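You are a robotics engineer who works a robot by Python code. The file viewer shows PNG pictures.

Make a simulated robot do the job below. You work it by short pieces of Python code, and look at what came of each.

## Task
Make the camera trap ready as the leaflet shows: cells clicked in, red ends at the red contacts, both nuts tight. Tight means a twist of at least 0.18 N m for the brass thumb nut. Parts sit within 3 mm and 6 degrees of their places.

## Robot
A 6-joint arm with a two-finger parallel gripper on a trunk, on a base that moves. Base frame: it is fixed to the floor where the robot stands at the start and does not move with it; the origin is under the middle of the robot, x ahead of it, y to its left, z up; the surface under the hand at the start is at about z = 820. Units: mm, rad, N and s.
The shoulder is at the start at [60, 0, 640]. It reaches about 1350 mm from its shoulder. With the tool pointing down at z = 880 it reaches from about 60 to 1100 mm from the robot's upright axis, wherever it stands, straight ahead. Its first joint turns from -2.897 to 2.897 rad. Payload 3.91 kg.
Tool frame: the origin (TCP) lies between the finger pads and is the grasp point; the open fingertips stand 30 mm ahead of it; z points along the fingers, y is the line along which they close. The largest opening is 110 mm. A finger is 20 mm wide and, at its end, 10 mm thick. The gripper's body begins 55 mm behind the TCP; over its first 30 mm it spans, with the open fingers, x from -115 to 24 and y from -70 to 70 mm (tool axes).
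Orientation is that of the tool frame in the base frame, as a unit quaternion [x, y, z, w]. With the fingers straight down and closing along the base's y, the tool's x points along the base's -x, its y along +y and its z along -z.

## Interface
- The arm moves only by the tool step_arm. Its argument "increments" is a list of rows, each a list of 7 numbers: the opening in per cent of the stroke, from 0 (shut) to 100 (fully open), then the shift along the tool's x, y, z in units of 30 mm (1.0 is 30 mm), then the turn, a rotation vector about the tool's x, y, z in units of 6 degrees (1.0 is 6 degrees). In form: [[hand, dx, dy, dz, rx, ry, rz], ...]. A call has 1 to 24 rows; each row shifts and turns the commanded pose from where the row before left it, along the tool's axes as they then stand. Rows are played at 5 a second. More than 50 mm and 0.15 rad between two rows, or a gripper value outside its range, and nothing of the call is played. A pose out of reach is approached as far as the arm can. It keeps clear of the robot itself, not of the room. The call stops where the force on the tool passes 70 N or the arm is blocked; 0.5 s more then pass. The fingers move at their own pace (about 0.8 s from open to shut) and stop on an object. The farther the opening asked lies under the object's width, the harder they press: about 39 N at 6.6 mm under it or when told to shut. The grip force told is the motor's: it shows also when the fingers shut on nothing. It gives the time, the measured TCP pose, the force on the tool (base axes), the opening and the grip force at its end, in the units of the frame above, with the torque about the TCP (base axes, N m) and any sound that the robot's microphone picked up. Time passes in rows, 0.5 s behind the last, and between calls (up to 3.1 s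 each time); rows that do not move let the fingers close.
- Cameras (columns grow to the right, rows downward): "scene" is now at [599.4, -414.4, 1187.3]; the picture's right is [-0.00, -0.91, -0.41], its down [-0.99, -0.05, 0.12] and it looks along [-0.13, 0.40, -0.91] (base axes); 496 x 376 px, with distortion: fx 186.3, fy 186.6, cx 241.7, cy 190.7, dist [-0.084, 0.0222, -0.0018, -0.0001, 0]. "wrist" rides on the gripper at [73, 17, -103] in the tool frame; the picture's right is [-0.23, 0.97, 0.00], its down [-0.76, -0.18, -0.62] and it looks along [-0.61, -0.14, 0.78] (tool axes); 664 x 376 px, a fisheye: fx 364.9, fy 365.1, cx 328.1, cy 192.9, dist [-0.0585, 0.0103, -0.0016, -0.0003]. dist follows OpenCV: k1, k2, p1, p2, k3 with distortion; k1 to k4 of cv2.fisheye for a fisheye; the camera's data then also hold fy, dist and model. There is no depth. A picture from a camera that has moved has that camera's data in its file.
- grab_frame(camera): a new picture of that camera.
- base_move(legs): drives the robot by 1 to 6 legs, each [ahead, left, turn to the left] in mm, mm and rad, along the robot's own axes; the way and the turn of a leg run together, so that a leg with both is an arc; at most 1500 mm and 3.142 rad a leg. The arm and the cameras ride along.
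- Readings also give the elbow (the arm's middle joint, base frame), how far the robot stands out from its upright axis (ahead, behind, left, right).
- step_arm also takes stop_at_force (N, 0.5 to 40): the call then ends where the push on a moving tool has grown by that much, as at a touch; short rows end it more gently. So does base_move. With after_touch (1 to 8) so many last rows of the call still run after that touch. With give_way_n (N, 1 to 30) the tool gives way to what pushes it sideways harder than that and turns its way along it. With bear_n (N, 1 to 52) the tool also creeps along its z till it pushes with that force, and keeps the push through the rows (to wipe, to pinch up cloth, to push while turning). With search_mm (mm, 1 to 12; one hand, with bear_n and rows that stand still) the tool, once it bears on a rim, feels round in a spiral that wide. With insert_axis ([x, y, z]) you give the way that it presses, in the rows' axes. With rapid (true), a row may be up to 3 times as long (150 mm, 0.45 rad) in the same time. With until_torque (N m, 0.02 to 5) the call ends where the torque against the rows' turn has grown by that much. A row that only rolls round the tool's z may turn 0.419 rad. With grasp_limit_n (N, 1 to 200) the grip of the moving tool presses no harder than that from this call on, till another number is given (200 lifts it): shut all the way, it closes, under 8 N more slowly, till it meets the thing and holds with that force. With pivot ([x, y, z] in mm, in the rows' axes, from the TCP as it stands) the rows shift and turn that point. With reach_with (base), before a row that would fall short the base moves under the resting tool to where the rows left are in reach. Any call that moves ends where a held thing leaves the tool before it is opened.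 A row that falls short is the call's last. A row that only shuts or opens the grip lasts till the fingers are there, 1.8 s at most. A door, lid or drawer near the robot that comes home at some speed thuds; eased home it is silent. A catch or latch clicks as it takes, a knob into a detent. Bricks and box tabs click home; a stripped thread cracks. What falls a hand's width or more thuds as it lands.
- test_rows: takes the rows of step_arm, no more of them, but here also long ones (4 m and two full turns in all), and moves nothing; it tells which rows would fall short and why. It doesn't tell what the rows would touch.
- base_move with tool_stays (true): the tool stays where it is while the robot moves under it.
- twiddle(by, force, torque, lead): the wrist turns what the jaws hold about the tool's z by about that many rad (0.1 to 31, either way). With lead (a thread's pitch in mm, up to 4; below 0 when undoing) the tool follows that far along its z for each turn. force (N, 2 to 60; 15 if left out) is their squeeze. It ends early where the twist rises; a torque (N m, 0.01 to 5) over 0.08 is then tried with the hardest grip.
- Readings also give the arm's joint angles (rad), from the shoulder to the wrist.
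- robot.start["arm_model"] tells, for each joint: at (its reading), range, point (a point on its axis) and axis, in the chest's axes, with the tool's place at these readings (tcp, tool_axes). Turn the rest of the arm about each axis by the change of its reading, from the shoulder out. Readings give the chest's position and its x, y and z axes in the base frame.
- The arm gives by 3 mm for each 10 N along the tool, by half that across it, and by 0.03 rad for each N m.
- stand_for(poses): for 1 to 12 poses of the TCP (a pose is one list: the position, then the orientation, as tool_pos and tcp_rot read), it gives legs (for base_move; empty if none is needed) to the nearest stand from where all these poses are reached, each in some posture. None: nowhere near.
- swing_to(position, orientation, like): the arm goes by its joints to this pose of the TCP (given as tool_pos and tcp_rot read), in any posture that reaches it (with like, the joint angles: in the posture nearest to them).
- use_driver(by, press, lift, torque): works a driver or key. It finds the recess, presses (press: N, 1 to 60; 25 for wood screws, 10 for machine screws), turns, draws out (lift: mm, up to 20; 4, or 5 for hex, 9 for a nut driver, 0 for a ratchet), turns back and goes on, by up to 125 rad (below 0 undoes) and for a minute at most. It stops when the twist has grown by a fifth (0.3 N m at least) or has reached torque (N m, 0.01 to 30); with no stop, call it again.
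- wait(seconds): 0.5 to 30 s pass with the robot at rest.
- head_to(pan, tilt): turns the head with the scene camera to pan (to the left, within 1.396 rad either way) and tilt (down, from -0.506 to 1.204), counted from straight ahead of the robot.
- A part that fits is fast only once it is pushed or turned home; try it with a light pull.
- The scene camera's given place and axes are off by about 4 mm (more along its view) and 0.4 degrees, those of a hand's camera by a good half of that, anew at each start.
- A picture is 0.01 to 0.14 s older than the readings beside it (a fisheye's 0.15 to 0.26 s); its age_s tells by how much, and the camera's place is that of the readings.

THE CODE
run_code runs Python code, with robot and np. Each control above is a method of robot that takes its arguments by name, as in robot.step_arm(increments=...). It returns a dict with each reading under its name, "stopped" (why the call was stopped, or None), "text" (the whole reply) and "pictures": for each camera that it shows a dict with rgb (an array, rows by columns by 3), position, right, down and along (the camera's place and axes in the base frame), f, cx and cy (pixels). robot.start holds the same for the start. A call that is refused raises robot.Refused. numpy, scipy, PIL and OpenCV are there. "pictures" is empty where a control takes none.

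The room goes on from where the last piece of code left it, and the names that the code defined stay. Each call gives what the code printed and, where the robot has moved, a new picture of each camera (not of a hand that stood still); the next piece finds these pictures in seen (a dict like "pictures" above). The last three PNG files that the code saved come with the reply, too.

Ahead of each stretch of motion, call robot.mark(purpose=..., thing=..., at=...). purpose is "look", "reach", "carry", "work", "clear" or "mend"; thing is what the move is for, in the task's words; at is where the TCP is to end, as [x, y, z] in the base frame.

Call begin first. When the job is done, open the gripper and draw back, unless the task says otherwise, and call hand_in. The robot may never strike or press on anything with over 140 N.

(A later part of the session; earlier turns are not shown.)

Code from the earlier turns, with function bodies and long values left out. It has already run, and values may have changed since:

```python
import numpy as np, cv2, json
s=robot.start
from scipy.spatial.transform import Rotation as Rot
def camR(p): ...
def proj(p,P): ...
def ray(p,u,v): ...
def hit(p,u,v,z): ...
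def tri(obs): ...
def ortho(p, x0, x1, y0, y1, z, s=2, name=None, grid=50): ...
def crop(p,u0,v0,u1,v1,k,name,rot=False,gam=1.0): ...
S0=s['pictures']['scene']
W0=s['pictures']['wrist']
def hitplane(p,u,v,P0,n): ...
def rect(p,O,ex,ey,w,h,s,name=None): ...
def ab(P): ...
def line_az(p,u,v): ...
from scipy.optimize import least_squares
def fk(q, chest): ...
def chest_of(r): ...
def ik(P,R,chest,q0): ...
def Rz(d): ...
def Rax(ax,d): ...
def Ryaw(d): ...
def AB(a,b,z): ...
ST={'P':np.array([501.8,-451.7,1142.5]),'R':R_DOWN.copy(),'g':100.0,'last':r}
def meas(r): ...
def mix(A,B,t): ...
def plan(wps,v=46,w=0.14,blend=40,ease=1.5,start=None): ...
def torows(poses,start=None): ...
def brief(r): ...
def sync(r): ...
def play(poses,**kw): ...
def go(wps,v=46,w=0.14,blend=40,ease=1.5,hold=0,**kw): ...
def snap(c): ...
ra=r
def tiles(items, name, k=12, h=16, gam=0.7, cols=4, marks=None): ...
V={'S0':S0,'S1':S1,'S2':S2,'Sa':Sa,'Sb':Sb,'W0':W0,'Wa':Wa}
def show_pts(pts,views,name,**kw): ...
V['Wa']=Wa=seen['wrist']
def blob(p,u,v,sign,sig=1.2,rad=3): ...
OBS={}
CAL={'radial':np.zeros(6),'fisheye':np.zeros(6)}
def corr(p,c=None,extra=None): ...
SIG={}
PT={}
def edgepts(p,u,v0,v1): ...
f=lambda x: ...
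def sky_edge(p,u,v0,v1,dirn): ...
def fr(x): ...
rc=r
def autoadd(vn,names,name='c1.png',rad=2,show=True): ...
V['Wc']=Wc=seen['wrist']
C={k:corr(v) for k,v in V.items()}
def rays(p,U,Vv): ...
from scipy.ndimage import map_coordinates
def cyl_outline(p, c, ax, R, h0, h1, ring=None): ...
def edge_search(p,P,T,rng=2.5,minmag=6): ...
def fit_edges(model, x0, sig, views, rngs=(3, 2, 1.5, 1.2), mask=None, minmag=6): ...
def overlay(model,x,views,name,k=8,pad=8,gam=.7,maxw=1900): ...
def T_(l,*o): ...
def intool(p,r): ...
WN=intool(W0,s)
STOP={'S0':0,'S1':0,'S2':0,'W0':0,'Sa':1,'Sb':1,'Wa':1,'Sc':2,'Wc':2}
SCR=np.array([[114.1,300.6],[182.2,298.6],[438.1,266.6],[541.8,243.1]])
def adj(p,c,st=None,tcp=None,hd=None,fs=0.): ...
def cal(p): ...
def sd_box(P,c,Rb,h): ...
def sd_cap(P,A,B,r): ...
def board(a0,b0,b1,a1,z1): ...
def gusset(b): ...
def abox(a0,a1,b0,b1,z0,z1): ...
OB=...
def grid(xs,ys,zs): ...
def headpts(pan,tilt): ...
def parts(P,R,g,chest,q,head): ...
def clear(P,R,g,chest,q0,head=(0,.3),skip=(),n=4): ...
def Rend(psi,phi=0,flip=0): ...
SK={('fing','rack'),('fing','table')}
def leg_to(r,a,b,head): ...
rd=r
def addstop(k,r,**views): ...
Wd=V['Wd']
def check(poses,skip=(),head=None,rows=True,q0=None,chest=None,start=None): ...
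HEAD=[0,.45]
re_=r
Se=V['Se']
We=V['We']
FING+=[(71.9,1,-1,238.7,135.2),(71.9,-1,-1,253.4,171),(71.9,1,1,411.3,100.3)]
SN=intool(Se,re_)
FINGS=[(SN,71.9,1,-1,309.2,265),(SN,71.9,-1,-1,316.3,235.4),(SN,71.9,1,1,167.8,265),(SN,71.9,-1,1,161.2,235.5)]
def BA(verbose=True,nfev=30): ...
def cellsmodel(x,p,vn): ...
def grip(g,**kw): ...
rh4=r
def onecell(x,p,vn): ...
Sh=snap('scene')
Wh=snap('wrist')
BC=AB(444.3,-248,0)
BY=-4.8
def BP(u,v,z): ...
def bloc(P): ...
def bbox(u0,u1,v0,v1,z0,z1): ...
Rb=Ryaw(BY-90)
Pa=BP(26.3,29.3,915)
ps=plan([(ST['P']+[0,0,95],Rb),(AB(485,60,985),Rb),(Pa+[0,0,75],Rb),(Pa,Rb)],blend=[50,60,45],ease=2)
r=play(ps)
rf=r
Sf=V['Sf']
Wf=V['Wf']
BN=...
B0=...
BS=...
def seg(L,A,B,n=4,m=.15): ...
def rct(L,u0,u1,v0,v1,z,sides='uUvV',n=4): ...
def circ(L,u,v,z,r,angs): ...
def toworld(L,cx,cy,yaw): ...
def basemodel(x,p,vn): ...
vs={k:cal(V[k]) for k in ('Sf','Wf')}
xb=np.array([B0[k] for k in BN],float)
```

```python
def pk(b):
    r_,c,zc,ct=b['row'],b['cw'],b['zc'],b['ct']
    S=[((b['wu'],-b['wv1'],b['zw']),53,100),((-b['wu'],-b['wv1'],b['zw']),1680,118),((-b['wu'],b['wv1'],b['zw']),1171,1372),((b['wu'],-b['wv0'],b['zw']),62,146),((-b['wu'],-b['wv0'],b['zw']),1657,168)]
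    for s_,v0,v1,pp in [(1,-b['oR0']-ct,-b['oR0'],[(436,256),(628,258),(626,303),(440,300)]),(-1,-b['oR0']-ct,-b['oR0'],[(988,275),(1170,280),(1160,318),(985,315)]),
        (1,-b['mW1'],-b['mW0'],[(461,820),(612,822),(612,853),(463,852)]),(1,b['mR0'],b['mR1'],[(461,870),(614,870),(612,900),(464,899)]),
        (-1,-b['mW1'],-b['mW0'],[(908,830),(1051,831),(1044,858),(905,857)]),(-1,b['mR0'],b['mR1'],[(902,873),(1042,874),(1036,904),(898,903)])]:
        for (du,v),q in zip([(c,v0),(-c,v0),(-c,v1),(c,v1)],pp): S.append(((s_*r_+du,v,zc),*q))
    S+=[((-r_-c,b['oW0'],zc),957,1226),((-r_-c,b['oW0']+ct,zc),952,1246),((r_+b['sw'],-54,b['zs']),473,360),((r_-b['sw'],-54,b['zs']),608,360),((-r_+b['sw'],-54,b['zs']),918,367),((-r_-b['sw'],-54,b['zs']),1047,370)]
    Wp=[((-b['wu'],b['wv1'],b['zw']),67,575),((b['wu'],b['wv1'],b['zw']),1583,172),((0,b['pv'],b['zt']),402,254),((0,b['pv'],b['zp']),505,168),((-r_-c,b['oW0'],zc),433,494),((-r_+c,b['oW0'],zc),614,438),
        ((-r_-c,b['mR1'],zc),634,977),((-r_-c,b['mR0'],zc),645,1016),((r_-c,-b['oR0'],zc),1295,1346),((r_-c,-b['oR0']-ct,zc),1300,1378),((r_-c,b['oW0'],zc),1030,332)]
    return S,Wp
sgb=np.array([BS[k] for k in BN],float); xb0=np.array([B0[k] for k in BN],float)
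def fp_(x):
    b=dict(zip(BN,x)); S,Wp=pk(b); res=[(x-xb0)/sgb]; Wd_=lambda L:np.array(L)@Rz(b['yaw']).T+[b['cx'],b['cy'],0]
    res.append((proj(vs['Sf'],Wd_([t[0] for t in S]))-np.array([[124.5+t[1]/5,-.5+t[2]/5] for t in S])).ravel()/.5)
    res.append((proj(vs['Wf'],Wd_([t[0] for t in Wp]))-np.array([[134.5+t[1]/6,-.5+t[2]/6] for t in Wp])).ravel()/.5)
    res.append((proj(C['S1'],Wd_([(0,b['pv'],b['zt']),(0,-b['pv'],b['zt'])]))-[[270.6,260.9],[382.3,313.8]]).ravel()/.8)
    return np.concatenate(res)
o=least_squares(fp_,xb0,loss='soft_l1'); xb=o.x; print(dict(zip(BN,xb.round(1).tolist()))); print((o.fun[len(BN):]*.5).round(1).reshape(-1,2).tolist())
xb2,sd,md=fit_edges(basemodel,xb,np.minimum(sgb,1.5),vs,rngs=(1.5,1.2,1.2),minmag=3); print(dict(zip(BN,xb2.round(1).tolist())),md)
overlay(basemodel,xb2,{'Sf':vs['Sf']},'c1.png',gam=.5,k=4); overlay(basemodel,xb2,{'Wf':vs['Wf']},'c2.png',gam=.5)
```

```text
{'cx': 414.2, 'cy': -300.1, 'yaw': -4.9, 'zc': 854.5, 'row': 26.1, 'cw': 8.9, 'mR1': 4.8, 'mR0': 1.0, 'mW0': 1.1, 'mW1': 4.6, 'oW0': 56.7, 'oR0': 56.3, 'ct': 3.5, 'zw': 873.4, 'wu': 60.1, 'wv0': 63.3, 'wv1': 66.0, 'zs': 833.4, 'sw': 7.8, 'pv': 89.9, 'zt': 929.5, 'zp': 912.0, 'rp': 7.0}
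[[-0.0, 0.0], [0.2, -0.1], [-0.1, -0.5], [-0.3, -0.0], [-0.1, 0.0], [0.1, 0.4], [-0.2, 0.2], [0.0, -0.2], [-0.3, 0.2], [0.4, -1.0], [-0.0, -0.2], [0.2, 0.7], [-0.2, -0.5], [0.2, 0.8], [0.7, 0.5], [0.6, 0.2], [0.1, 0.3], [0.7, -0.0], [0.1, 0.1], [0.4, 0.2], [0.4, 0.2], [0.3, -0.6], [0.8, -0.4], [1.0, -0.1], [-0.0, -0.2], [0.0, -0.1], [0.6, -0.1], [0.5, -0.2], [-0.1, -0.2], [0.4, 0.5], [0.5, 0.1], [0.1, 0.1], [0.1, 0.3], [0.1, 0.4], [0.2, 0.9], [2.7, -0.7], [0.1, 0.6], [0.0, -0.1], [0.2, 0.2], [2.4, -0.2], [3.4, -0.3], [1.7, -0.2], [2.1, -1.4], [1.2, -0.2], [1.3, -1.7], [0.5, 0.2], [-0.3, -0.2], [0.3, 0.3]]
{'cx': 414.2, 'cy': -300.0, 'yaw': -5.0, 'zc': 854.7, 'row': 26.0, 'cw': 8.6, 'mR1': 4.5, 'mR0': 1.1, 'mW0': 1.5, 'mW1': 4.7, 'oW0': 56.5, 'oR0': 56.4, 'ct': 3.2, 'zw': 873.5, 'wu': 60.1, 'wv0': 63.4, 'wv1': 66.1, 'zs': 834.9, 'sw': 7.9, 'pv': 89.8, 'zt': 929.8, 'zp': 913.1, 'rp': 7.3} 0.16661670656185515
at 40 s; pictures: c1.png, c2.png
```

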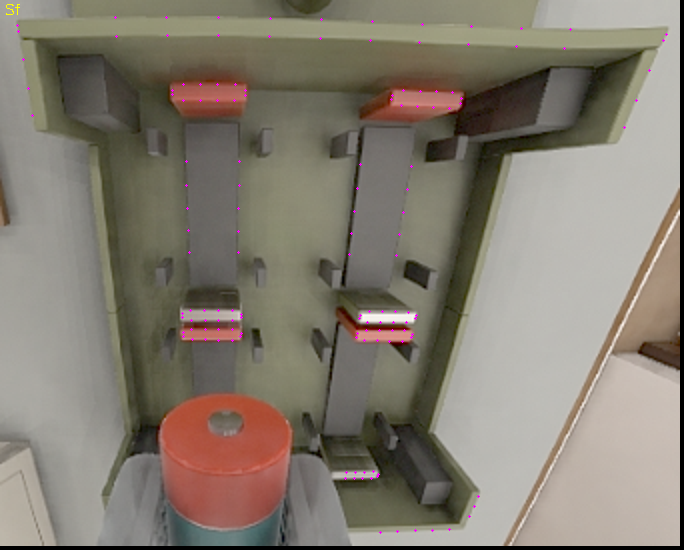

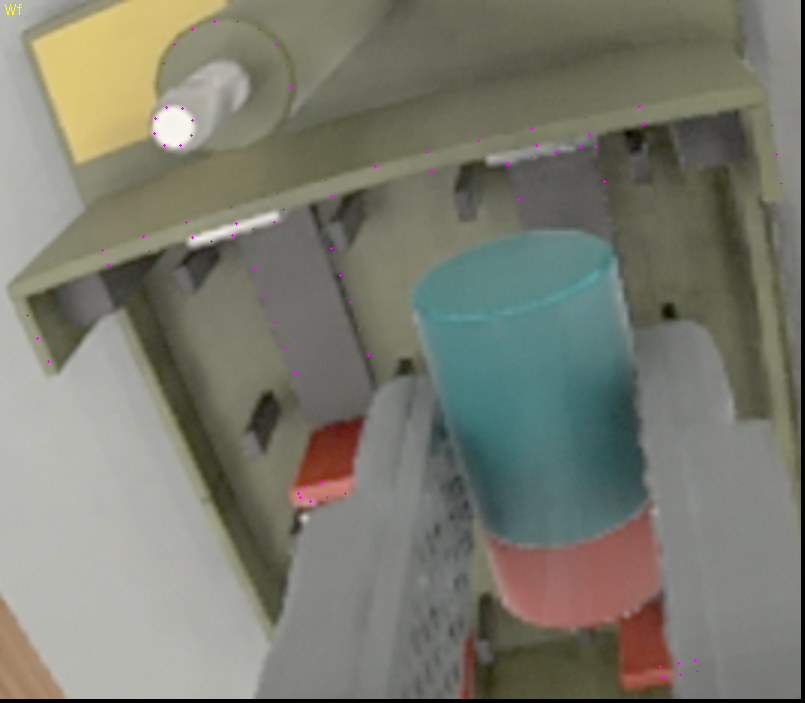

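```python
bb=dict(zip(BN,xb2)); BC=np.array([bb['cx'],bb['cy'],0]); BY=-4.95
Rb=Ryaw(BY-90); sync(rf)
Pt=BP(26.0,30.65,892)
robot.mark(purpose="carry",thing="cell",at=BP(26,30.65,867).round().tolist())
r=go([(Pt,Rb)],v=14,hold=1); rg=r; print(bloc(meas(r)[0]))
```

```text
t 41.2 stop: None | pos [ 442.9 -273.2  892.7] ab [ 472.3 -218.6  892.7] err [ 0.1 -1.5  0.7] [ 0.16 -0.01 -0.32] | F [1.1, 0.6, -0.5] T [-0.01, -0.03, 0.01] | w 25.2 gf 27.1 | q [0.778, 0.581, 0.0, 1.087, 0.002, 1.468, 0.384]
   > joints allow a turn about the tool's z of: [2.618, -3.316]
[ 26.28  29.15 892.7 ]
at 41 s; pictures: scene, wrist
```

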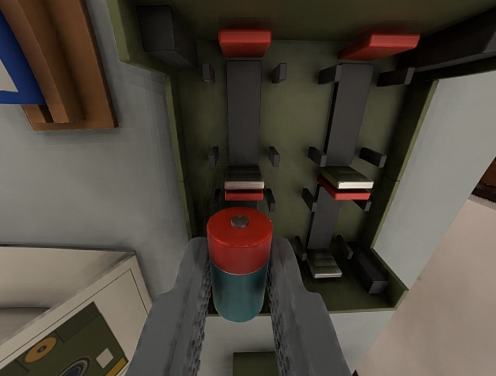

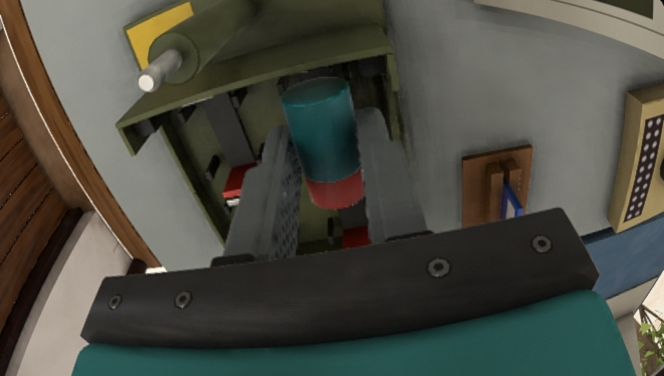

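```python
def raybox(o,P,c,Rb_,h,short=1.2):
    oo=(o-c)@Rb_; d=(P-o)@Rb_; Ln=np.linalg.norm(d,axis=1); d=np.where(np.abs(d)<1e-9,1e-9,d)
    t0=(-np.array(h)-oo)/d; t1=(np.array(h)-oo)/d; tn=np.minimum(t0,t1).max(1); tf=np.maximum(t0,t1).min(1)
    return (tn<tf)&(tf>0)&(tn<1-short/Ln)
def hand_occ(r,extra=()):
    P,R=meas(r); w=r['gripper_width']/2; O=[]
    for s_ in (1,-1):
        O.append((P+R@[0,s_*(w+6),12],R,[12,7.5,20])); O.append((P+R@[0,s_*(w+9),-27],R,[12,11,34]))
    O.append((P+R@[0,0,-95],R,[27,63,42]))
    for c,h in extra: O.append((P+R@np.array(c,float),R,h))
    return O
def lbox(u0,u1,v0,v1,z0,z1,cx,cy,yaw,dz=0): return (Rz(yaw)@[(u0+u1)/2,(v0+v1)/2,(z0+z1)/2+dz]+[cx,cy,0],Rz(yaw),[abs(u1-u0)/2,abs(v1-v0)/2,(z1-z0)/2])
GB=dict(bb); GB.update(mW0=1.1,mW1=4.6,mR0=1.1,mR1=4.6,ct=3.4,oW0=56.45,oR0=56.45,cw=8.7,zs=833.6,zp=912.5,rp=7.2)
def base_edges():
    b=GB; L=[]; row,cw,zc=b['row'],b['cw'],b['zc']
    for s_ in (1,-1):
        u0,u1=s_*row-cw,s_*row+cw
        for v0,v1 in [(-b['oR0']-b['ct'],-b['oR0']),(-b['mW1'],-b['mW0']),(b['mR0'],b['mR1']),(b['oW0'],b['oW0']+b['ct'])]: rct(L,u0,u1,v0,v1,zc)
        for t in (1,-1):
            for k in (1,-1): seg(L,[s_*row+t*b['sw'],k*50,b['zs']],[s_*row+t*b['sw'],k*10,b['zs']],4)
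            seg(L,[s_*b['wu'],t*64,b['zw']],[s_*b['wu'],t*49,b['zw']],3)
        rct(L,-b['wu'],b['wu'],s_*b['wv0'],s_*b['wv1'],b['zw'],'vV',12)
        circ(L,0,s_*b['pv'],b['zt'],2.0,np.arange(0,360,45))
    return L
FILLED=[]
def base_occ(x):
    b=GB; O=[]; a=(x[0],x[1],x[2],x[3])
    for s_ in (1,-1):
        O.append(lbox(-b['wu'],b['wu'],s_*b['wv0'],s_*b['wv1'],820,b['zw']-.2,*a)); O.append(lbox(-7,7,s_*83,s_*97,820,b['zp'],*a))
        O.append(lbox(s_*57.5,s_*60,-66,66,820,848,*a))
        for t in (1,-1): O.append(lbox(s_*57.5,s_*60,t*48,t*66,820,b['zw']-.2,*a)); O.append(lbox(s_*49,s_*57,t*50,t*63,820,862,*a))
        for v0,v1 in [(-b['oR0']-b['ct'],-b['oR0']),(-b['mW1'],-b['mW0']),(b['mR0'],b['mR1']),(b['oW0'],b['oW0']+b['ct'])]: O.append(lbox(s_*b['row']-b['cw'],s_*b['row']+b['cw'],v0,v1,820,b['zc']-.2,*a))
    for su,sv in FILLED: O.append(lbox(su*26-13.5,su*26+13.5,sv*6,sv*55,820,860,*a))
    return O
def fit_rigid(L,occf,x0,views,handocc,sig=(4,4,1,4),rngs=(4,3,2,1.5,1.2),minmag=3,name=None):
    L=np.array(L); vis={}
    P0,_=toworld(L,*x0[:3]); P0=P0+[0,0,x0[3]]
    for vn,p in views.items():
        m=np.ones(len(L),bool)
        for c,Rb_,h in occf(x0)+handocc: m&=~raybox(np.asarray(p['position']),P0,c,Rb_,h)
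        uv=proj(p,P0); m&=(uv[:,0]>3)&(uv[:,0]<p['rgb'].shape[1]-4)&(uv[:,1]>3)&(uv[:,1]<372); vis[vn]=m
    views={k:v for k,v in views.items() if vis[k].sum()>0}
    def model(x,p,vn):
        P,T=toworld(L[vis[vn]],*x[:3]); return P+[0,0,x[3]],T
    # coarse search on the edge strength
    best=(-1,None); G={vn:cv2.GaussianBlur(np.linalg.norm(np.dstack([cv2.Sobel(p['rgb'].astype(np.float32),cv2.CV_32F,1,0),cv2.Sobel(p['rgb'].astype(np.float32),cv2.CV_32F,0,1)]),axis=2)**.6,(0,0),.6) for vn,p in views.items()}
    for dx in np.arange(-3,3.1,.75):
        for dy in np.arange(-3,3.1,.75):
            for dz in np.arange(-4,4.1,1):
                x=np.array(x0,float)+[dx,dy,0,dz]; sc=0
                for vn,p in views.items():
                    uv=proj(p,model(x,p,vn)[0]); sc+=map_coordinates(G[vn],[uv[:,1],uv[:,0]],order=1,mode='nearest').sum()
                if sc>best[0]: best=(sc,x)
    x,sd,md=fit_edges(model,best[1],sig,views,rngs=rngs[-3:],minmag=minmag)
    if name: overlay(model,x,views,name,gam=.5,k=5)
    return x,md,{k:int(v.sum()) for k,v in vis.items()}
XB=np.array([BC[0],BC[1],BY,0.])
def see_slot(r,pics,cams=('scene','wrist'),name='c1.png',x0c=(0.7,0,20.6,180,0)):
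    global XB,BC,BY
    vs={k:cal(pics[k]) for k in cams}
    xh,sd,m1=fit_edges(onecell,x0c,[5,.3,5,.5,5],{k:intool(p,r) for k,p in vs.items()},rngs=(3,2,1.5))
    ho=hand_occ(r,[(xh[:3],[27,14.5,14.5])])
    x,md,nv=fit_rigid(base_edges(),base_occ,XB,vs,ho,name=name); XB=x; BC=np.r_[x[:2],0]; BY=x[2]
    P,R=meas(r); print('base',x.round(2),round(md,2),nv,'| cell in tool',xh.round(2),round(m1,2),'| cell in base',bloc(P+R@xh[:3])-[0,0,x[3]],'yaw err',round(np.degrees(np.arctan2(R[1,0],R[0,0]))-90-BY,2))
    return xh
xh=see_slot(rg,seen)
for k in ('scene','wrist'):
    sv=(XB.copy(),BC.copy(),BY); see_slot(rg,seen,(k,),None,xh); XB,BC,BY=sv
```

```text
base [ 4.1414e+02 -2.9995e+02 -4.9800e+00 -4.0000e-02] 0.31 {'scene': 101, 'wrist': 54} | cell in tool [  0.4    0.87  20.46 180.22   2.21] 0.49 | cell in base [ 27.2         29.6        872.28132053] yaw err -0.29
base [ 4.1415e+02 -2.9995e+02 -4.9900e+00 -1.0000e-02] 0.29 {'scene': 102} | cell in tool [  1.75   2.27  22.79 180.57   1.12] 0.21 | cell in base [ 28.59        30.95       869.92406724] yaw err -0.28
base [ 413.43 -299.27   -4.93   -3.66] 0.16 {'wrist': 54} | cell in tool [ -0.53   0.78  21.17 180.79   1.62] 0.22 | cell in base [ 27.9        28.03      875.1904763] yaw err -0.34
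at 41 s; pictures: c1.png
```

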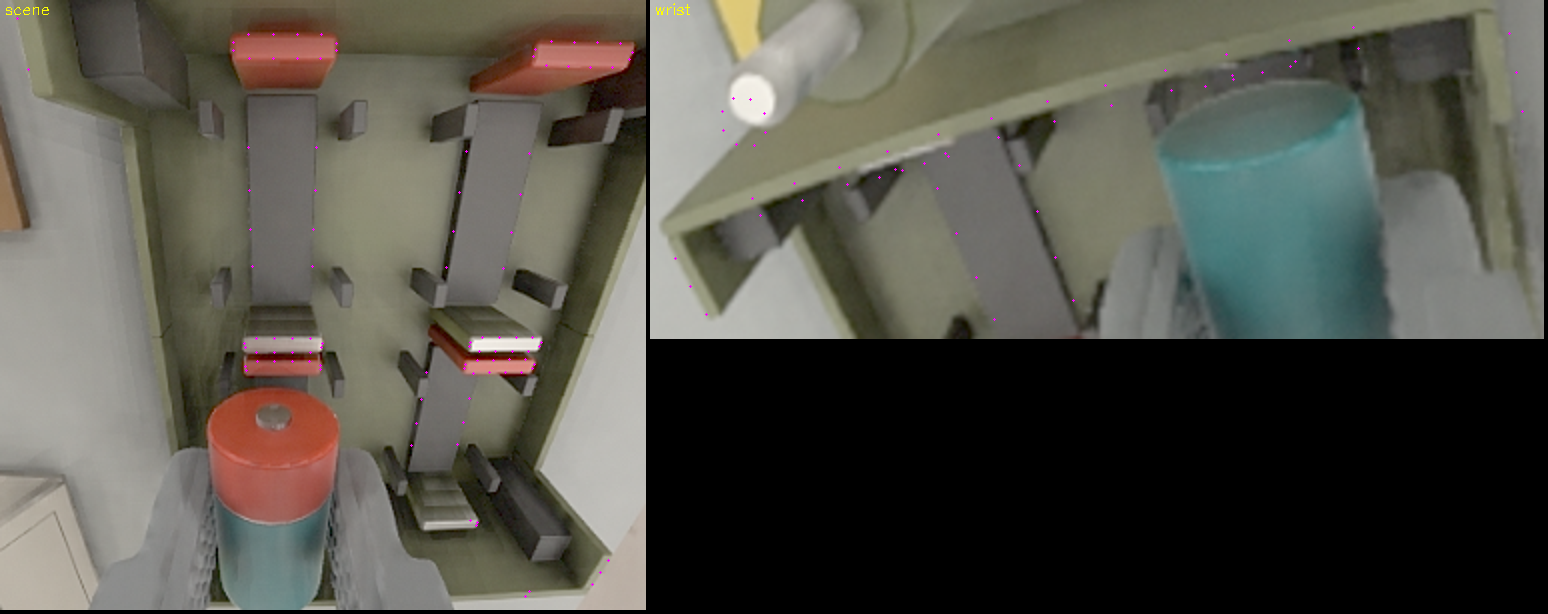

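```python
def chroma(p):
    a=p['rgb'].astype(float); c=(a[...,0]-a[...,1])/(a[...,0]+a[...,1]+12)
    q=dict(p); q['rgb']=np.repeat((128+110*np.tanh(c/.16))[...,None],3,2).astype(np.uint8); return q
pics={k:snap(k) for k in ('scene','wrist')}
for k in pics: print(k,pics[k]['position'],seen[k]['position'],pics[k]['age_s'],seen[k]['age_s'],np.abs(pics[k]['rgb'].astype(float)-seen[k]['rgb']).mean().round(2))
vs={k:chroma(intool(cal(pics[k]),rg)) for k in pics}
for ks in (('scene',),('wrist',),('scene','wrist')):
    xh,sd,m1=fit_edges(onecell,[.5,0,20.6,180,0],[5,3,5,3,3],{k:vs[k] for k in ks},rngs=(3,2,1.5),minmag=15); print(ks,xh.round(2),m1)
overlay(onecell,xh,vs,'c1.png',gam=1,pad=14)
crop(pics['wrist'],105,0,410,240,6,'c2.png',gam=.5)
```

```text
scene [ 438.  -339.7  928.8] [ 438.  -339.7  928.8] 0.027 0.027 0.94
wrist [ 466.6 -200.5  994.7] [ 466.6 -200.5  994.7] 0.228 0.228 1.74
('scene',) [ -0.51   1.52  20.74 178.34   0.77] 0.23817925537346263
('wrist',) [  0.37   0.25  22.75 182.26  -4.78] 0.14592016962697335
('scene', 'wrist') [ -0.43   0.8   20.66 179.39  -0.19] 0.4475272891730892
at 41 s; pictures: c1.png, c2.png
```

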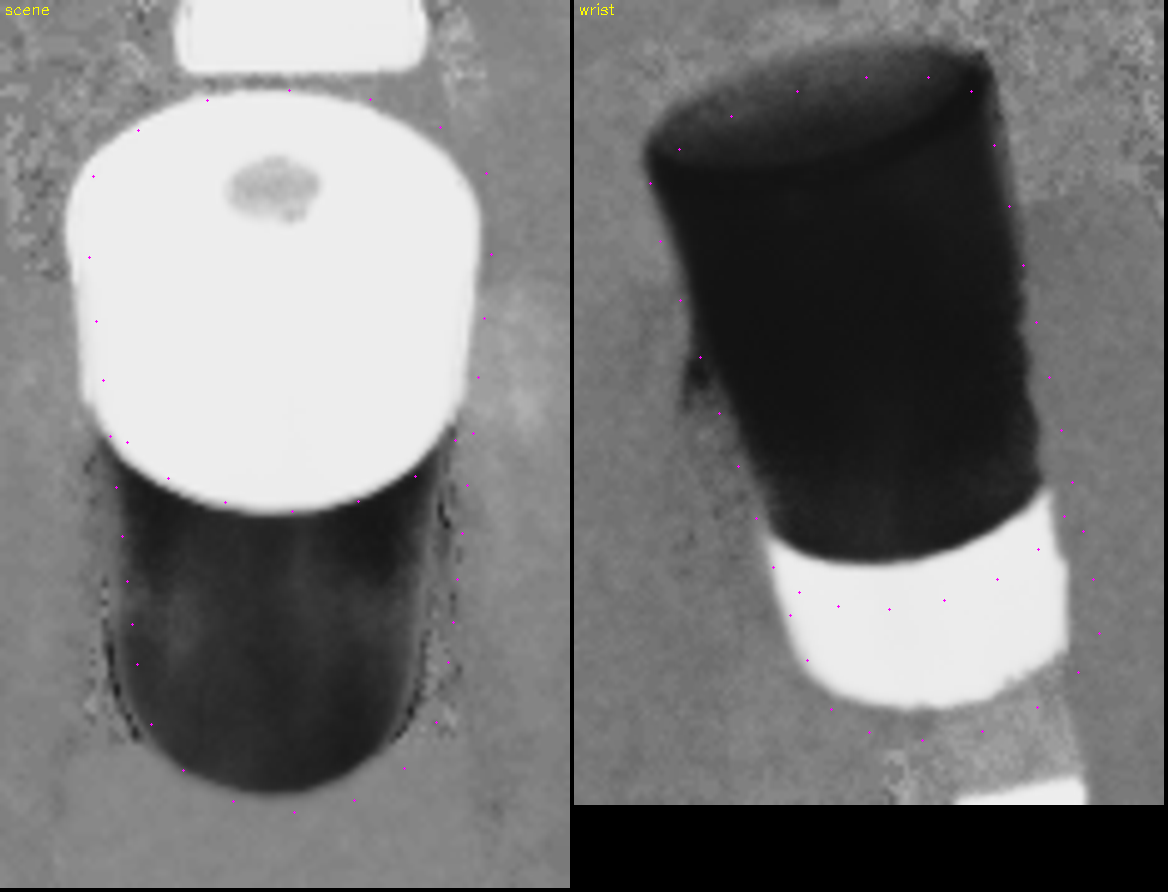

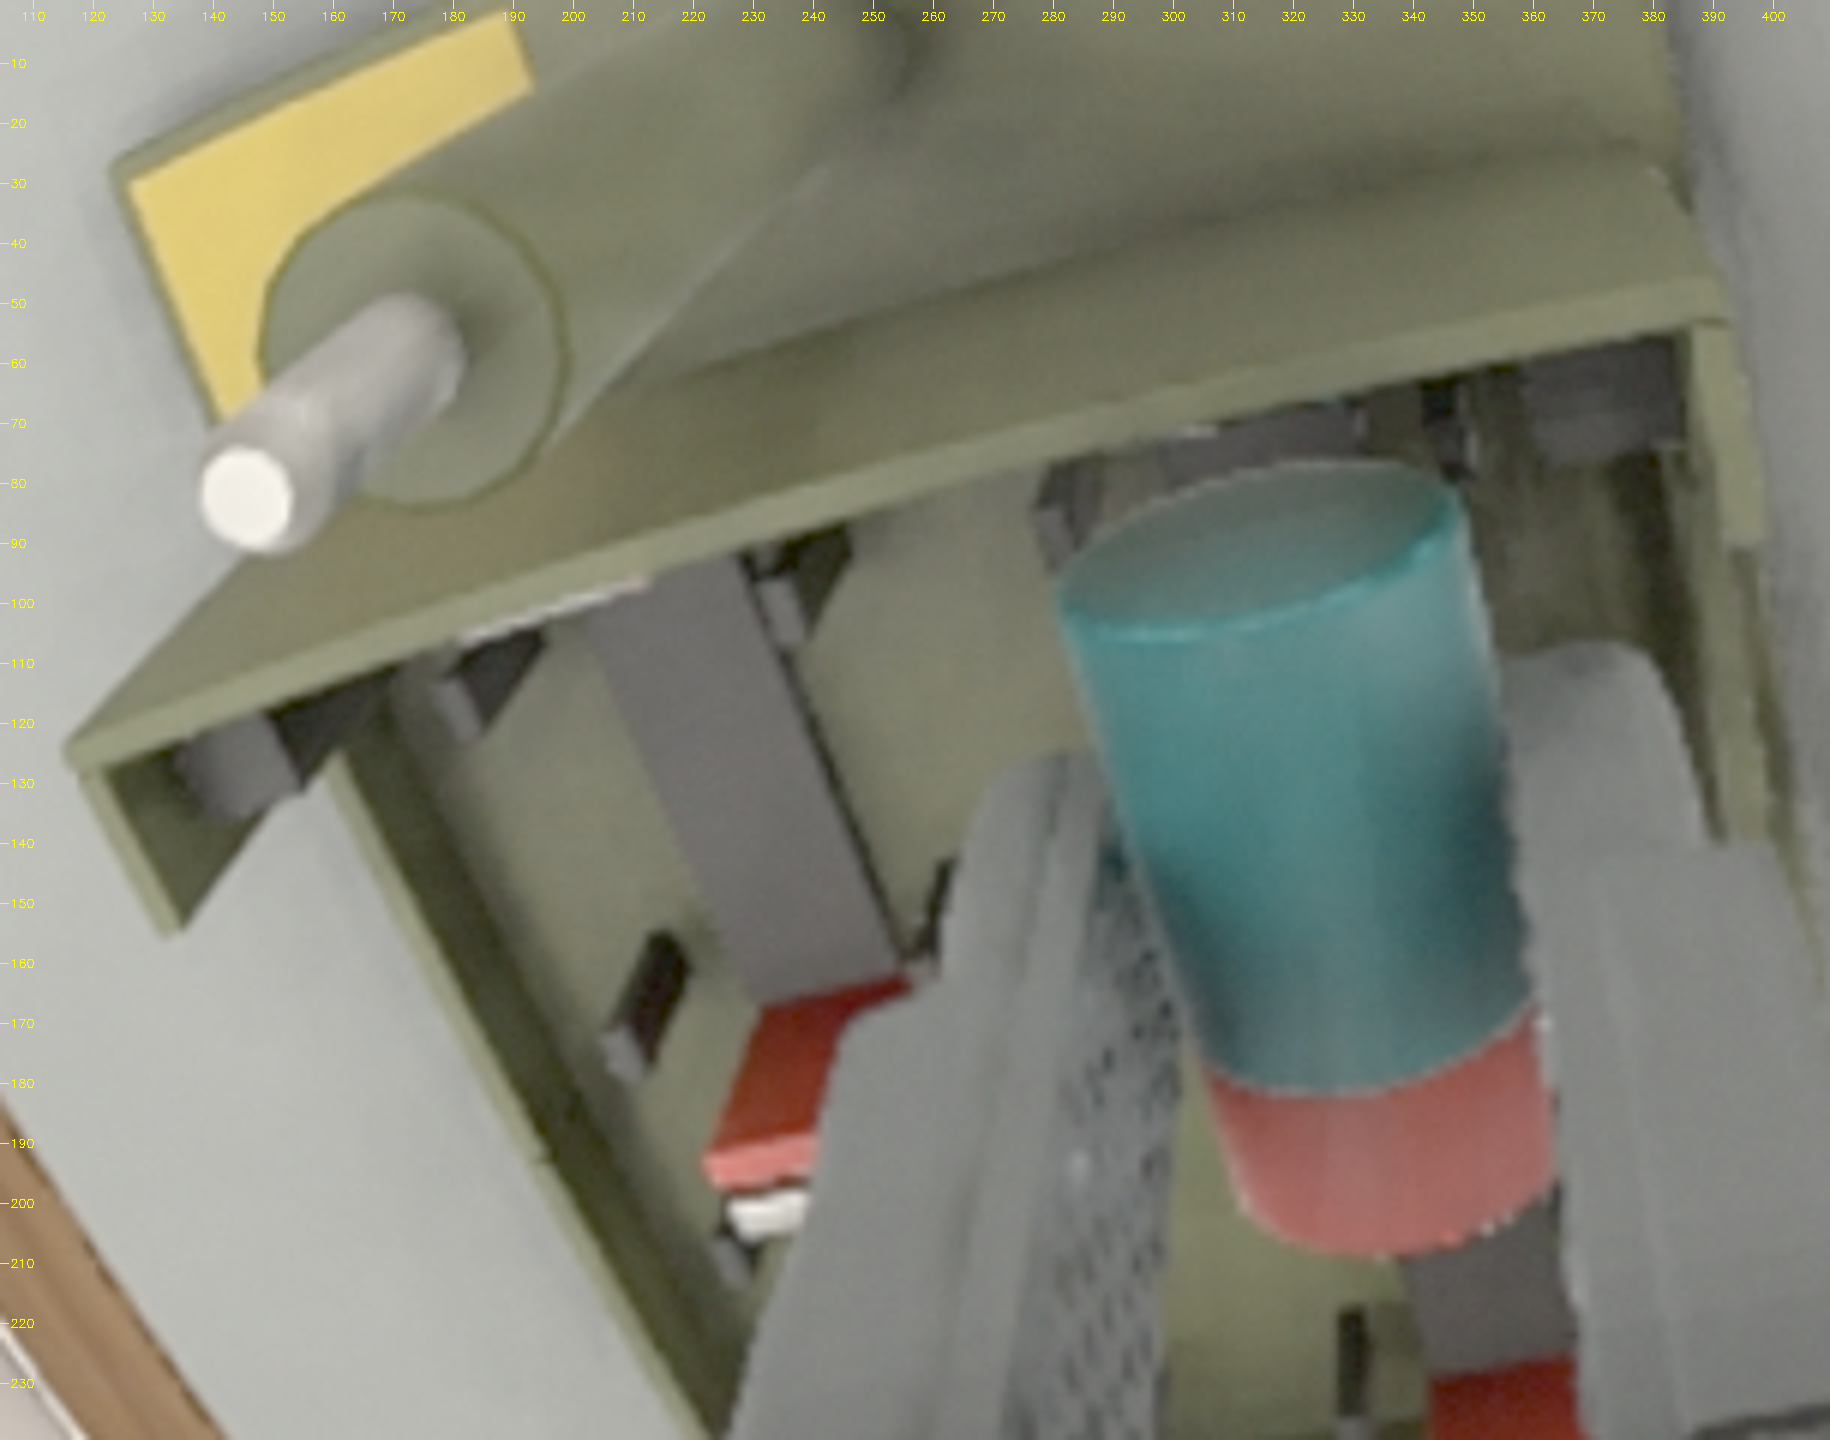

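```python
for nm,p,rr_ in [('W0',W0,s),('Wa',Wa,ra),('Wc',Wc,rc),('Wd',Wd,rd),('We',We,re_),('Wh',Wh,rh4),('Wf',Wf,rf),('Wg',pics['wrist'],rg)]:
    q=intool(p,rr_); print(nm,q['position'].round(2),np.degrees(Rot.from_matrix(camR(q).T@camR(WN)).as_rotvec()).round(2),p['age_s'])
for nm,p,rr_ in [('Se',Se,re_),('Sh',Sh,rh4),('Sf',Sf,rf),('Sg',pics['scene'],rg)]:
    q=intool(p,rr_); print(nm,q['position'].round(2),np.degrees(Rot.from_matrix(camR(q).T@camR(SN)).as_rotvec()).round(2),p['age_s'])
g=robot.grab_frame(camera='wrist'); print({k:v for k,v in g.items() if k!='pictures'}); print(rg['text'])
```

```text
W0 [  74.    16.3 -102.8] [0. 0. 0.] 0.222
Wa [  74.32   18.6  -100.86] [ 0.1  -0.01 -0.12] 0.204
Wc [  72.74   17.69 -101.9 ] [ 0.18 -0.11 -0.18] 0.211
Wd [  73.26   18.69 -101.73] [ 0.27 -0.16 -0.12] 0.205
We [  74.08   16.02 -102.35] [ 0.24 -0.04  0.07] 0.222
Wh [  73.33   17.49 -103.91] [ 0.2  -0.05 -0.16] 0.205
Wf [  71.98   17.35 -103.64] [ 0.22 -0.06 -0.05] 0.227
Wg [  74.86   16.91 -101.79] [ 0.02 -0.11 -0.03] 0.228
Se [-67.62  -0.79 -37.07] [0. 0. 0.] 0.055
Sh [-6.737e+01 -6.000e-02 -3.817e+01] [-0.16  0.01 -0.08] 0.038
Sf [-68.82   0.34 -37.41] [-0.12 -0.05 -0.06] 0.026
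Sg [-66.57   1.22 -36.29] [-0.23 -0.09 -0.04] 0.027
{'stopped': None, 'text': 'taken', 'taken': ''}
t: 41.2
tool_pos: [442.9, -273.2, 892.7]
tcp_rot: [0.739, 0.674, 0.001, -0.001]
wrist_force: [1.1, 0.6, -0.5]
wrist_torque: [-0.01, -0.03, 0.01]
gripper_width: 25.2
grip_force: 27.1
joint angles: [0.778, 0.581, 0.0, 1.087, 0.002, 1.468, 0.384]
elbow: [285.3, 257.0, 1111.0]
joints allow a turn about the tool's z of: [2.618, -3.316]
robot x, y, heading: [129.4, 635.2, -0.5]
stands out: [791.0, 305.0, 305.0, 761.0]
chest position: [181.6, 604.4, 639.4]
chest axes: [[0.8769, -0.4806, -0.0044], [0.4806, 0.8769, 0.0034], [0.0022, -0.0051, 1.0]]
head pan, tilt: [0.0, 0.452]
at 41 s; pictures: none, as the robot has not moved
```

```python
addstop(6,rg,Sg=pics['scene'],Wg=pics['wrist']); addstop(7,rh4,Sh=Sh,Wh=Wh)
RD={0:s,1:ra,2:rc,3:rd,4:re_,5:rf,6:rg,7:rh4}
HA={'S0':(.417,.133),'S1':(.749,.133),'S2':(.452,-.497),'Sa':(.452,-.497),'Sb':tuple(ra['head pan, tilt']),'Sc':tuple(rc['head pan, tilt']),'Sd':tuple(rc['head pan, tilt']),'Se':(0,.452),'Sf':(0,.452),'Sg':(0,.452),'Sh':(0,.452)}
# nominal mounts
Ws=[intool(V[v],RD[STOP[v]]) for v in V if v[0]=='W']
MWp=np.mean([w['position'] for w in Ws],0); MWR=Rot.from_matrix([camR(w).T for w in Ws]).mean().as_matrix(); print(MWp,MWR.T.round(4))
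def Rhead(pan,tilt): return Rot.from_rotvec([-pan,0,0]).as_matrix()@Rot.from_rotvec([0,tilt,0]).as_matrix()
Ss={v:intool(V[v],RD[STOP[v]]) for v in HA}
MSR=Rot.from_matrix([Rhead(*HA[v]).T@camR(Ss[v]).T for v in HA]).mean().as_matrix()
o=least_squares(lambda x:np.concatenate([x[:3]+Rhead(*HA[v])@x[3:]-Ss[v]['position'] for v in HA]),[-85,0,-131,-24.6,0,91]); PIV,OFFS=o.x[:3],o.x[3:]; print(o.x.round(2),MSR.T.round(4))
print([np.degrees(Rot.from_matrix(MSR.T@Rhead(*HA[v]).T@camR(Ss[v]).T).magnitude()).round(2) for v in HA])
def mount(model,ha=None):
    if model=='fisheye': return MWp,MWR
    H=Rhead(*ha); return PIV+H@OFFS,H@MSR
def implied(p,ha=None):
    mp,mR=mount(p['model'],ha); R=camR(p).T@mR.T; return np.asarray(p['position'])-R@mp,R
def posemean(ps): return np.mean([p[0] for p in ps],0),Rot.from_matrix([p[1] for p in ps]).mean().as_matrix()
PRI={}
for k in RD:
    ps_=[implied(V[v],HA.get(v)) for v in V if STOP[v]==k]+[meas(RD[k])]; PRI[k]=posemean(ps_)
    print(k,PRI[k][0].round(1),[(p[0]-PRI[k][0]).round(1).tolist() for p in ps_])
```

```text
[  73.57176014   17.38200517 -102.37213606] [[-2.281e-01  9.736e-01  5.000e-04]
 [-7.611e-01 -1.779e-01 -6.238e-01]
 [-6.072e-01 -1.427e-01  7.816e-01]]
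[ -84.78    0.37 -129.68  -24.84   -0.37   90.71] [[ 7.e-04 -1.e+00  1.e-04]
 [ 1.e+00  7.e-04  7.e-04]
 [-7.e-04  1.e-04  1.e+00]]
[np.float64(0.04), np.float64(0.08), np.float64(0.07), np.float64(0.08), np.float64(0.06), np.float64(0.09), np.float64(0.15), np.float64(0.15), np.float64(0.01), np.float64(0.12), np.float64(0.07)]
0 [ 501.9 -452.2 1142.9] [[0.1, -0.0, 0.0], [0.2, 0.1, 0.0], [0.5, -0.1, -0.0], [-0.7, -0.4, 0.1], [-0.1, 0.5, -0.2]]
1 [ 558.7 -328.7 1146.8] [[0.3, 0.1, 0.1], [-0.1, -0.2, 0.3], [-0.9, 0.1, -1.0], [0.7, 0.1, 0.6]]
2 [ 655.  -196.5 1164.3] [[0.2, -0.4, -0.1], [-0.2, 0.7, -0.1], [0.0, -0.3, 0.2]]
3 [ 607.3  148.4 1163.4] [[-0.1, -0.5, -0.0], [-0.2, 0.9, -0.1], [0.3, -0.3, 0.1]]
4 [817.7  93.7 908.9] [[0.0, -0.3, 0.1], [-0.8, 0.4, -0.2], [0.8, -0.2, 0.1]]
5 [ 437.4 -272.1  918.3] [[0.3, -0.4, -0.3], [-0.3, -0.6, 0.8], [0.0, 1.0, -0.5]]
6 [ 443.3 -272.5  892.2] [[1.0, 0.1, -0.5], [-0.6, 0.6, -0.0], [-0.4, -0.7, 0.5]]
7 [510.6 144.3 854.8] [[-0.1, 0.2, 0.2], [0.1, -0.2, 0.7], [-0.0, 0.0, -0.8]]
at 41 s; pictures: none, as the robot has not moved
```

```python
KW={k:W0[k] for k in ('f','fy','cx','cy','dist','model')}; KS={k:S0[k] for k in ('f','fy','cx','cy','dist','model')}
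def mkcam(model,pose,c,fs,ha=None,rgb=None,dh=(0,0)):
    mp,mR=mount(model,None if ha is None else (ha[0]+dh[0],ha[1]+dh[1])); mp=mp+mR@c[:3]; mR=mR@Rot.from_rotvec(c[3:6]).as_matrix()
    K=dict(KW if model=='fisheye' else KS); K['f']*=1+fs; K['fy']*=1+fs
    R=pose[1]@mR; K.update(position=pose[0]+pose[1]@mp,right=R[:,0],down=R[:,1],along=R[:,2],rgb=rgb); return K
def camR(p): return np.array([p['right'],p['down'],p['along']],float)
ID=(np.zeros(3),np.eye(3))
BN2=['cx','cy','yaw','zc','row','cw','m0','m1','o0','ct','zw','wu','wv0','wv1','zs','sw','pv','zt','zp','wt','rt']
b20=dict(cx=414.2,cy=-300,yaw=-4.95,zc=854,row=26,cw=8.8,m0=1.1,m1=4.6,o0=56.45,ct=3.4,zw=873,wu=60.1,wv0=63.3,wv1=66,zs=833,sw=7.9,pv=90,zt=929,zp=912,wt=47,rt=2)
def asGB(b): return dict(b,mW0=b['m0'],mR0=b['m0'],mW1=b['m1'],mR1=b['m1'],oW0=b['o0'],oR0=b['o0'])
def picks(b):
    b=asGB(b); S,Wp=pk(b); r_,c,zc=b['row'],b['cw'],b['zc']
    S+=[((b['wu'],-b['wt'],b['zw']),101,375),((-b['wu'],-b['wt'],b['zw']),1553,407),((-b['wu'],b['wt'],b['zw']),1209,1277)]
    Wp=Wp[:-3]+[((-b['wu'],b['wt'],b['zw']),153,752),((b['wu'],b['wt'],b['zw']),1620,398)]
    G=[((-b['wu'],b['wv1'],b['zw']),63,748),((b['wu'],b['wv1'],b['zw']),1716,276),((0,b['pv'],b['zt']),246,497),((0,b['pv'],b['zp']),413,350),((-r_-c,b['m1'],zc),703,1158),((-r_-c,b['m0'],zc),714,1190),((-r_-c,-b['m0'],zc),727,1202),((-r_-c,-b['m1'],zc),742,1238),((-b['wu'],b['wt'],b['zw']),165,938),((b['wu'],b['wt'],b['zw']),1762,543)]
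    old={'S1':[((b['wu'],b['wv1'],b['zw']),300.1,228.6),((b['wu'],-b['wv1'],b['zw']),377,252.5),((-b['wu'],b['wv1'],b['zw']),291.8,280),((-b['wu'],-b['wv1'],b['zw']),360.7,315.5),((0,b['pv'],b['zt']),270.6,260.9),((0,-b['pv'],b['zt']),382.3,313.8),((r_,-(b['m0']+b['m1'])/2,zc),335.3,252.8),((-r_,-(b['m0']+b['m1'])/2,zc),330.2,277.3)],
         'Wa':[((0,b['pv'],b['zt']),514,33.4)],'Sd':[((0,b['pv'],b['zt']),217.8,373)]}
    out={'Sf':[(t[0],124.5+t[1]/5,-.5+t[2]/5) for t in S],'Wf':[(t[0],134.5+t[1]/6,-.5+t[2]/6) for t in Wp],'Wg':[(t[0],104.5+t[1]/6,-.5+t[2]/6) for t in G]}; out.update(old); return out
# edge measurements of the base in Sf, Sg, Wf, Wg from per-view fits
EDG={}
L0=np.array(base_edges())
for vn in ('Sf','Sg','Wf','Wg'):
    p=cal(V[vn]); ho=hand_occ(RD[STOP[vn]],[((0,0,20.6),[27,15,15])])
    x,md,_=fit_rigid(L0,base_occ,[414.2,-300,-4.95,0],{vn:p},ho); P,T=toworld(L0,*x[:3]); P=P+[0,0,x[3]]
    m=np.ones(len(P),bool)
    for c,Rb_,h in base_occ(x)+ho: m&=~raybox(np.asarray(p['position']),P,c,Rb_,h)
    q,nn,ok=edge_search(p,P,T,1.3,4); m&=ok; EDG[vn]=(m,q[m],nn[m]); print(vn,x.round(1),round(md,2),m.sum())
# held cell: ends and ring
CE={}
for vn,x0 in (('Sh',[1.5,0.5,22,180,0]),('Wh',[0,0.5,21,180,0])):
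    p=intool(cal(V[vn]),rh4)
    def cm(x,p,vn_):
        P,T,tag=cyl_outline(p,x[:3],np.array([-1.,0,0]),13.05,-24.1,24.1,9.8); m=np.array([t!='side' for t in tag]); m[[0,8,9,17]]=False
        return P[m],T[m]
    x,sd,md=fit_edges(cm,x0[:3],[5,5,5],{vn:p},rngs=(3,2,1.5)); P,T=cm(x,p,vn); q,nn,ok=edge_search(p,P,T,1.3,4); CE[vn]=(ok,q[ok],nn[ok]); print(vn,x.round(2),round(md,2),ok.sum())
OBS['tag']={'Wf':(134.5+118/6,-.5+87/6),'Wg':(104.5+128/6,-.5+183/6)}; SIG['tag']=.5
OBS.pop('studL',None)
def CALIB():
    global GB
    names=[l for l in OBS if len(OBS[l])>=2]; sts=sorted(PRI); has=sorted(set(HA.values())); vs=list(V)
    X0=np.array([tri([(C[vn],*uv) for vn,uv in OBS[l].items()])[0] for l in names])
    pri=np.r_[3,3,4,[np.radians(.4)]*3,1.5,1.5,2,[np.radians(.25)]*3,.003,.003,2,.5,.7,1,5,5,5, 3,3,.15,.3,1]
    n0=len(pri); n1=n0+len(BN2); n2=n1+6*len(sts); n3=n2+2*len(has)
    ps=np.r_[.6,.6,.7,[np.radians(.08)]*3]; bb0=np.array([b20[k] for k in BN2])
    IDX={vn:[i for i,l in enumerate(names) if vn in OBS[l]] for vn in vs}
    UV={vn:np.array([OBS[names[i]][vn] for i in IDX[vn]]) for vn in vs}; SG={vn:np.array([SIG.get(names[i],.3) for i in IDX[vn]])[:,None] for vn in vs}
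    def cams(x):
        st=x[n1:n2].reshape(-1,6); dh=x[n2:n3].reshape(-1,2); out={}
        poses={k:(PRI[k][0]+t[:3],Rot.from_rotvec(t[3:]).as_matrix()@PRI[k][1]) for k,t in zip(sts,st)}
        for vn in vs:
            if vn[0]=='W': out[vn]=mkcam('fisheye',poses[STOP[vn]],x[6:12],x[13],rgb=V[vn]['rgb'])
            else: out[vn]=mkcam('radial',poses[STOP[vn]],x[:6],x[12],HA[vn],V[vn]['rgb'],dh[has.index(HA[vn])])
        return out,st,dh
    def f(x,det=False):
        global GB
        cs,st,dh=cams(x); X=x[n3:].reshape(-1,3); b=dict(zip(BN2,x[n0:n1]+bb0)); D={}
        res={'pri':np.r_[x[:n0]/pri,x[n0:n1]/4,(st/ps).ravel(),(dh/.001).ravel()]}
        w=mkcam('fisheye',ID,x[6:12],x[13]); sc=mkcam('radial',ID,x[:6],x[12],(0,.452),None,dh[has.index((0,.452))]); fp=lambda wd,sx,sy:[sx*(10+x[15]),sy*(wd/2+x[14]),30+x[16]]
        res['fw']=(proj(w,np.array([fp(*t[:3]) for t in FING]))-np.array([t[3:] for t in FING])).ravel()/.7
        res['fs']=(proj(sc,np.array([fp(*t[1:4]) for t in FINGS]))-np.array([t[4:] for t in FINGS])).ravel()/.6
        res['scr']=(proj(w,np.array([[24+x[17],y,-64+x[20]] for y in (-45.5-x[18],-25-x[19],25+x[19],45.5+x[18])]))-SCR).ravel()/.4
        for vn,p in (('Sh',sc),('Wh',w)):
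            P,T,tag=cyl_outline(p,np.array([x[21],0,21+x[22]]),np.array([-1.,0,0]),13.05+x[23],-24.1-x[24],24.1+x[24],9.8+x[25]); m=np.array([t!='side' for t in tag]); m[[0,8,9,17]]=False
            ok,q,nn=CE[vn]; res['c'+vn]=((proj(p,P[m][ok])-q)*nn).sum(1)/.5
        Q=Rz(b['yaw']); o_=np.array([b['cx'],b['cy'],0])
        for vn,Lp in picks(b).items(): res['p'+vn]=(proj(cs[vn],np.array([t[0] for t in Lp])@Q.T+o_)-np.array([t[1:] for t in Lp])).ravel()/.5
        GB=asGB(b); P=np.array(base_edges())[:,:3]@Q.T+o_
        for vn,(m,q,nn) in EDG.items(): res['e'+vn]=((proj(cs[vn],P[m])-q)*nn).sum(1)/.7
        for vn in vs:
            if IDX[vn]: res['o'+vn]=((proj(cs[vn],X[IDX[vn]])-UV[vn])/SG[vn]).ravel()
        return res if det else np.concatenate(list(res.values()))
    o=least_squares(f,np.r_[CAL['radial'],CAL['fisheye'],np.zeros(n3-12),X0.ravel()],loss='soft_l1',f_scale=1.5,x_scale='jac',max_nfev=15,ftol=1e-4); x=o.x
    sd=np.sqrt(np.diag(np.linalg.inv(o.jac.T@o.jac))); cs,st,dh=cams(x); C.update(cs)
    for k,i in (('radial',0),('fisheye',6)): print(k,x[i:i+3].round(2),np.degrees(x[i+3:i+6]).round(2),'+-',sd[i:i+3].round(1),np.degrees(sd[i+3:i+6]).round(2))
    print('fs',x[12:14].round(4),'hand',x[14:21].round(1),'cell',x[21:26].round(2),'dh',dh.round(4).tolist())
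    for k,t in zip(sts,st): print('  stop',k,t[:3].round(1),np.degrees(t[3:]).round(2))
    print({k:round(float(np.sqrt(np.mean(v**2))),2) for k,v in f(x,True).items()})
    b=dict(zip(BN2,x[n0:n1]+bb0)); print({k:round(float(v),2) for k,v in b.items()}); GB=asGB(b)
    for l,X in zip(names,x[n3:].reshape(-1,3)): PT[l]=X
    return x,dict(zip(has,dh)),b
import time; t0=time.time(); XC,DH,b2=CALIB(); print(time.time()-t0); print({l:ab(PT[l]).tolist() for l in ('nutA','nutB','rackNL','rackNR','rackFR','earR','earL','plateBL','ledNL','tag')})
```

```text
Sf [ 414.3 -300.    -5.    -0. ] 0.28 140
Sg [ 414.2 -299.9   -5.     0. ] 0.31 95
Wf [ 4.143e+02 -3.000e+02 -4.900e+00 -1.000e-01] 0.18 52
Wg [ 413.4 -299.3   -4.9   -3.7] 0.18 45
Sh [ 1.56  0.96 21.3 ] 0.26 21
Wh [ 0.25  0.66 21.51] 0.26 20
radial [ 0.17  1.28 -1.45] [ 0.    0.61 -0.17] +- [0.2 0.3 0.5] [0.08 0.06 0.06]
fisheye [ 0.34  0.56 -3.34] [-0.2  -0.06 -0.24] +- [0.2 0.4 0.6] [0.09 0.06 0.05]
fs [-0.0003 -0.0038] hand [ 1.5 -0.2 -0.7 -1.4  2.2  1.1 -1.1] cell [ 1.04  0.9  -0.13 -0.14  0.06] dh [[-0.0003, -0.001], [0.0001, 0.0008], [-0.0003, -0.0], [-0.0002, -0.0001], [0.0002, 0.0004], [-0.0, -0.0]]
  stop 0 [0.2 0.3 1. ] [-0.02  0.04  0.01]
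  stop 1 [ 0.   0.6 -0.8] [ 0.06  0.05 -0.02]
  stop 2 [-0.2 -1.4 -2.4] [-0.06 -0.01 -0.06]
  stop 3 [-0.4 -0.1  1.5] [-0.04  0.03 -0.01]
  stop 4 [ 0.4 -0.2  0.9] [-0.07 -0.    0.1 ]
  stop 5 [ 0.4 -0.4 -0.3] [-0.13  0.08 -0.01]
  stop 6 [ 0.7 -0.4  0.4] [ 0.18 -0.41  0.14]
  stop 7 [ 0.  0. -0.] [-0.  0.  0.]
{'pri': 0.92, 'fw': 1.03, 'fs': 1.57, 'scr': 0.59, 'cSh': 1.33, 'cWh': 0.81, 'pSf': 0.86, 'pWf': 2.16, 'pWg': 1.53, 'pS1': 0.89, 'pWa': 0.96, 'pSd': 0.73, 'eSf': 0.62, 'eSg': 0.93, 'eWf': 0.99, 'eWg': 1.98, 'oS0': 0.34, 'oS1': 0.67, 'oS2': 0.59, 'oSa': 0.71, 'oW0': 0.58, 'oWa': 0.69, 'oSc': 0.87, 'oWc': 0.91, 'oSd': 0.48, 'oWd': 1.02, 'oSe': 0.83, 'oWe': 0.7, 'oWf': 0.53, 'oWg': 0.48}
{'cx': 413.65, 'cy': -299.53, 'yaw': -4.91, 'zc': 853.94, 'row': 26.16, 'cw': 8.82, 'm0': 1.18, 'm1': 4.65, 'o0': 56.63, 'ct': 3.33, 'zw': 872.85, 'wu': 60.23, 'wv0': 63.45, 'wv1': 66.18, 'zs': 833.39, 'sw': 7.88, 'pv': 89.5, 'zt': 927.83, 'zp': 910.05, 'wt': 48.35, 'rt': 2.0}
16.908297538757324
{'nutA': [831.5, -83.4, 836.9], 'nutB': [451.1, 243.2, 838.6], 'rackNL': [766.8, 206.8, 825.2], 'rackNR': [773.4, -6.1, 826.9], 'rackFR': [841.9, -3.7, 826.2], 'earR': [412.1, -25.1, 875.4], 'earL': [401.3, 152.0, 875.7], 'plateBL': [745.1, 245.6, 822.6], 'ledNL': [690.5, -249.1, 842.4], 'tag': [374.0, -148.8, 818.6]}
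at 41 s; pictures: none, as the robot has not moved
```

```python
r=robot.wait(seconds=1.0); brief(r); rg2=r
p2={k:snap(k) for k in ('scene','wrist')}
for k in p2:
    a=pics[k]['rgb'].astype(np.float32).mean(2); b=p2[k]['rgb'].astype(np.float32).mean(2)
    roi=(slice(10,110),slice(110,270)) if k=='wrist' else (slice(20,200),slice(180,420))
    print(k,p2[k]['position'],pics[k]['position'],np.abs(a-b).mean().round(2),cv2.phaseCorrelate(a[roi],b[roi]))
```

```text
t 42.2 stop: None | pos [ 442.9 -273.1  892.8] ab [ 472.2 -218.5  892.8] err [ 0.1 -1.4  0.8] [ 0.15 -0.17 -0.32] | F [-0.6, 0.1, 0.1] T [0.01, 0.04, 0.02] | w 25.2 gf 27.2 | q [0.778, 0.581, 0.0, 1.087, 0.002, 1.468, 0.384]
   > mean force: [0.19, -0.18, -0.61]
scene [ 438.  -339.7  928.9] [ 438.  -339.7  928.8] 1.14 ((-0.14259982219674328, -0.04349074709296019), 0.9723623921253063)
wrist [ 466.5 -200.4  994.8] [ 466.6 -200.5  994.7] 5.73 ((-4.45524087299934, 3.226398840076918), 0.4237044882774353)
at 42 s; pictures: scene, wrist
```

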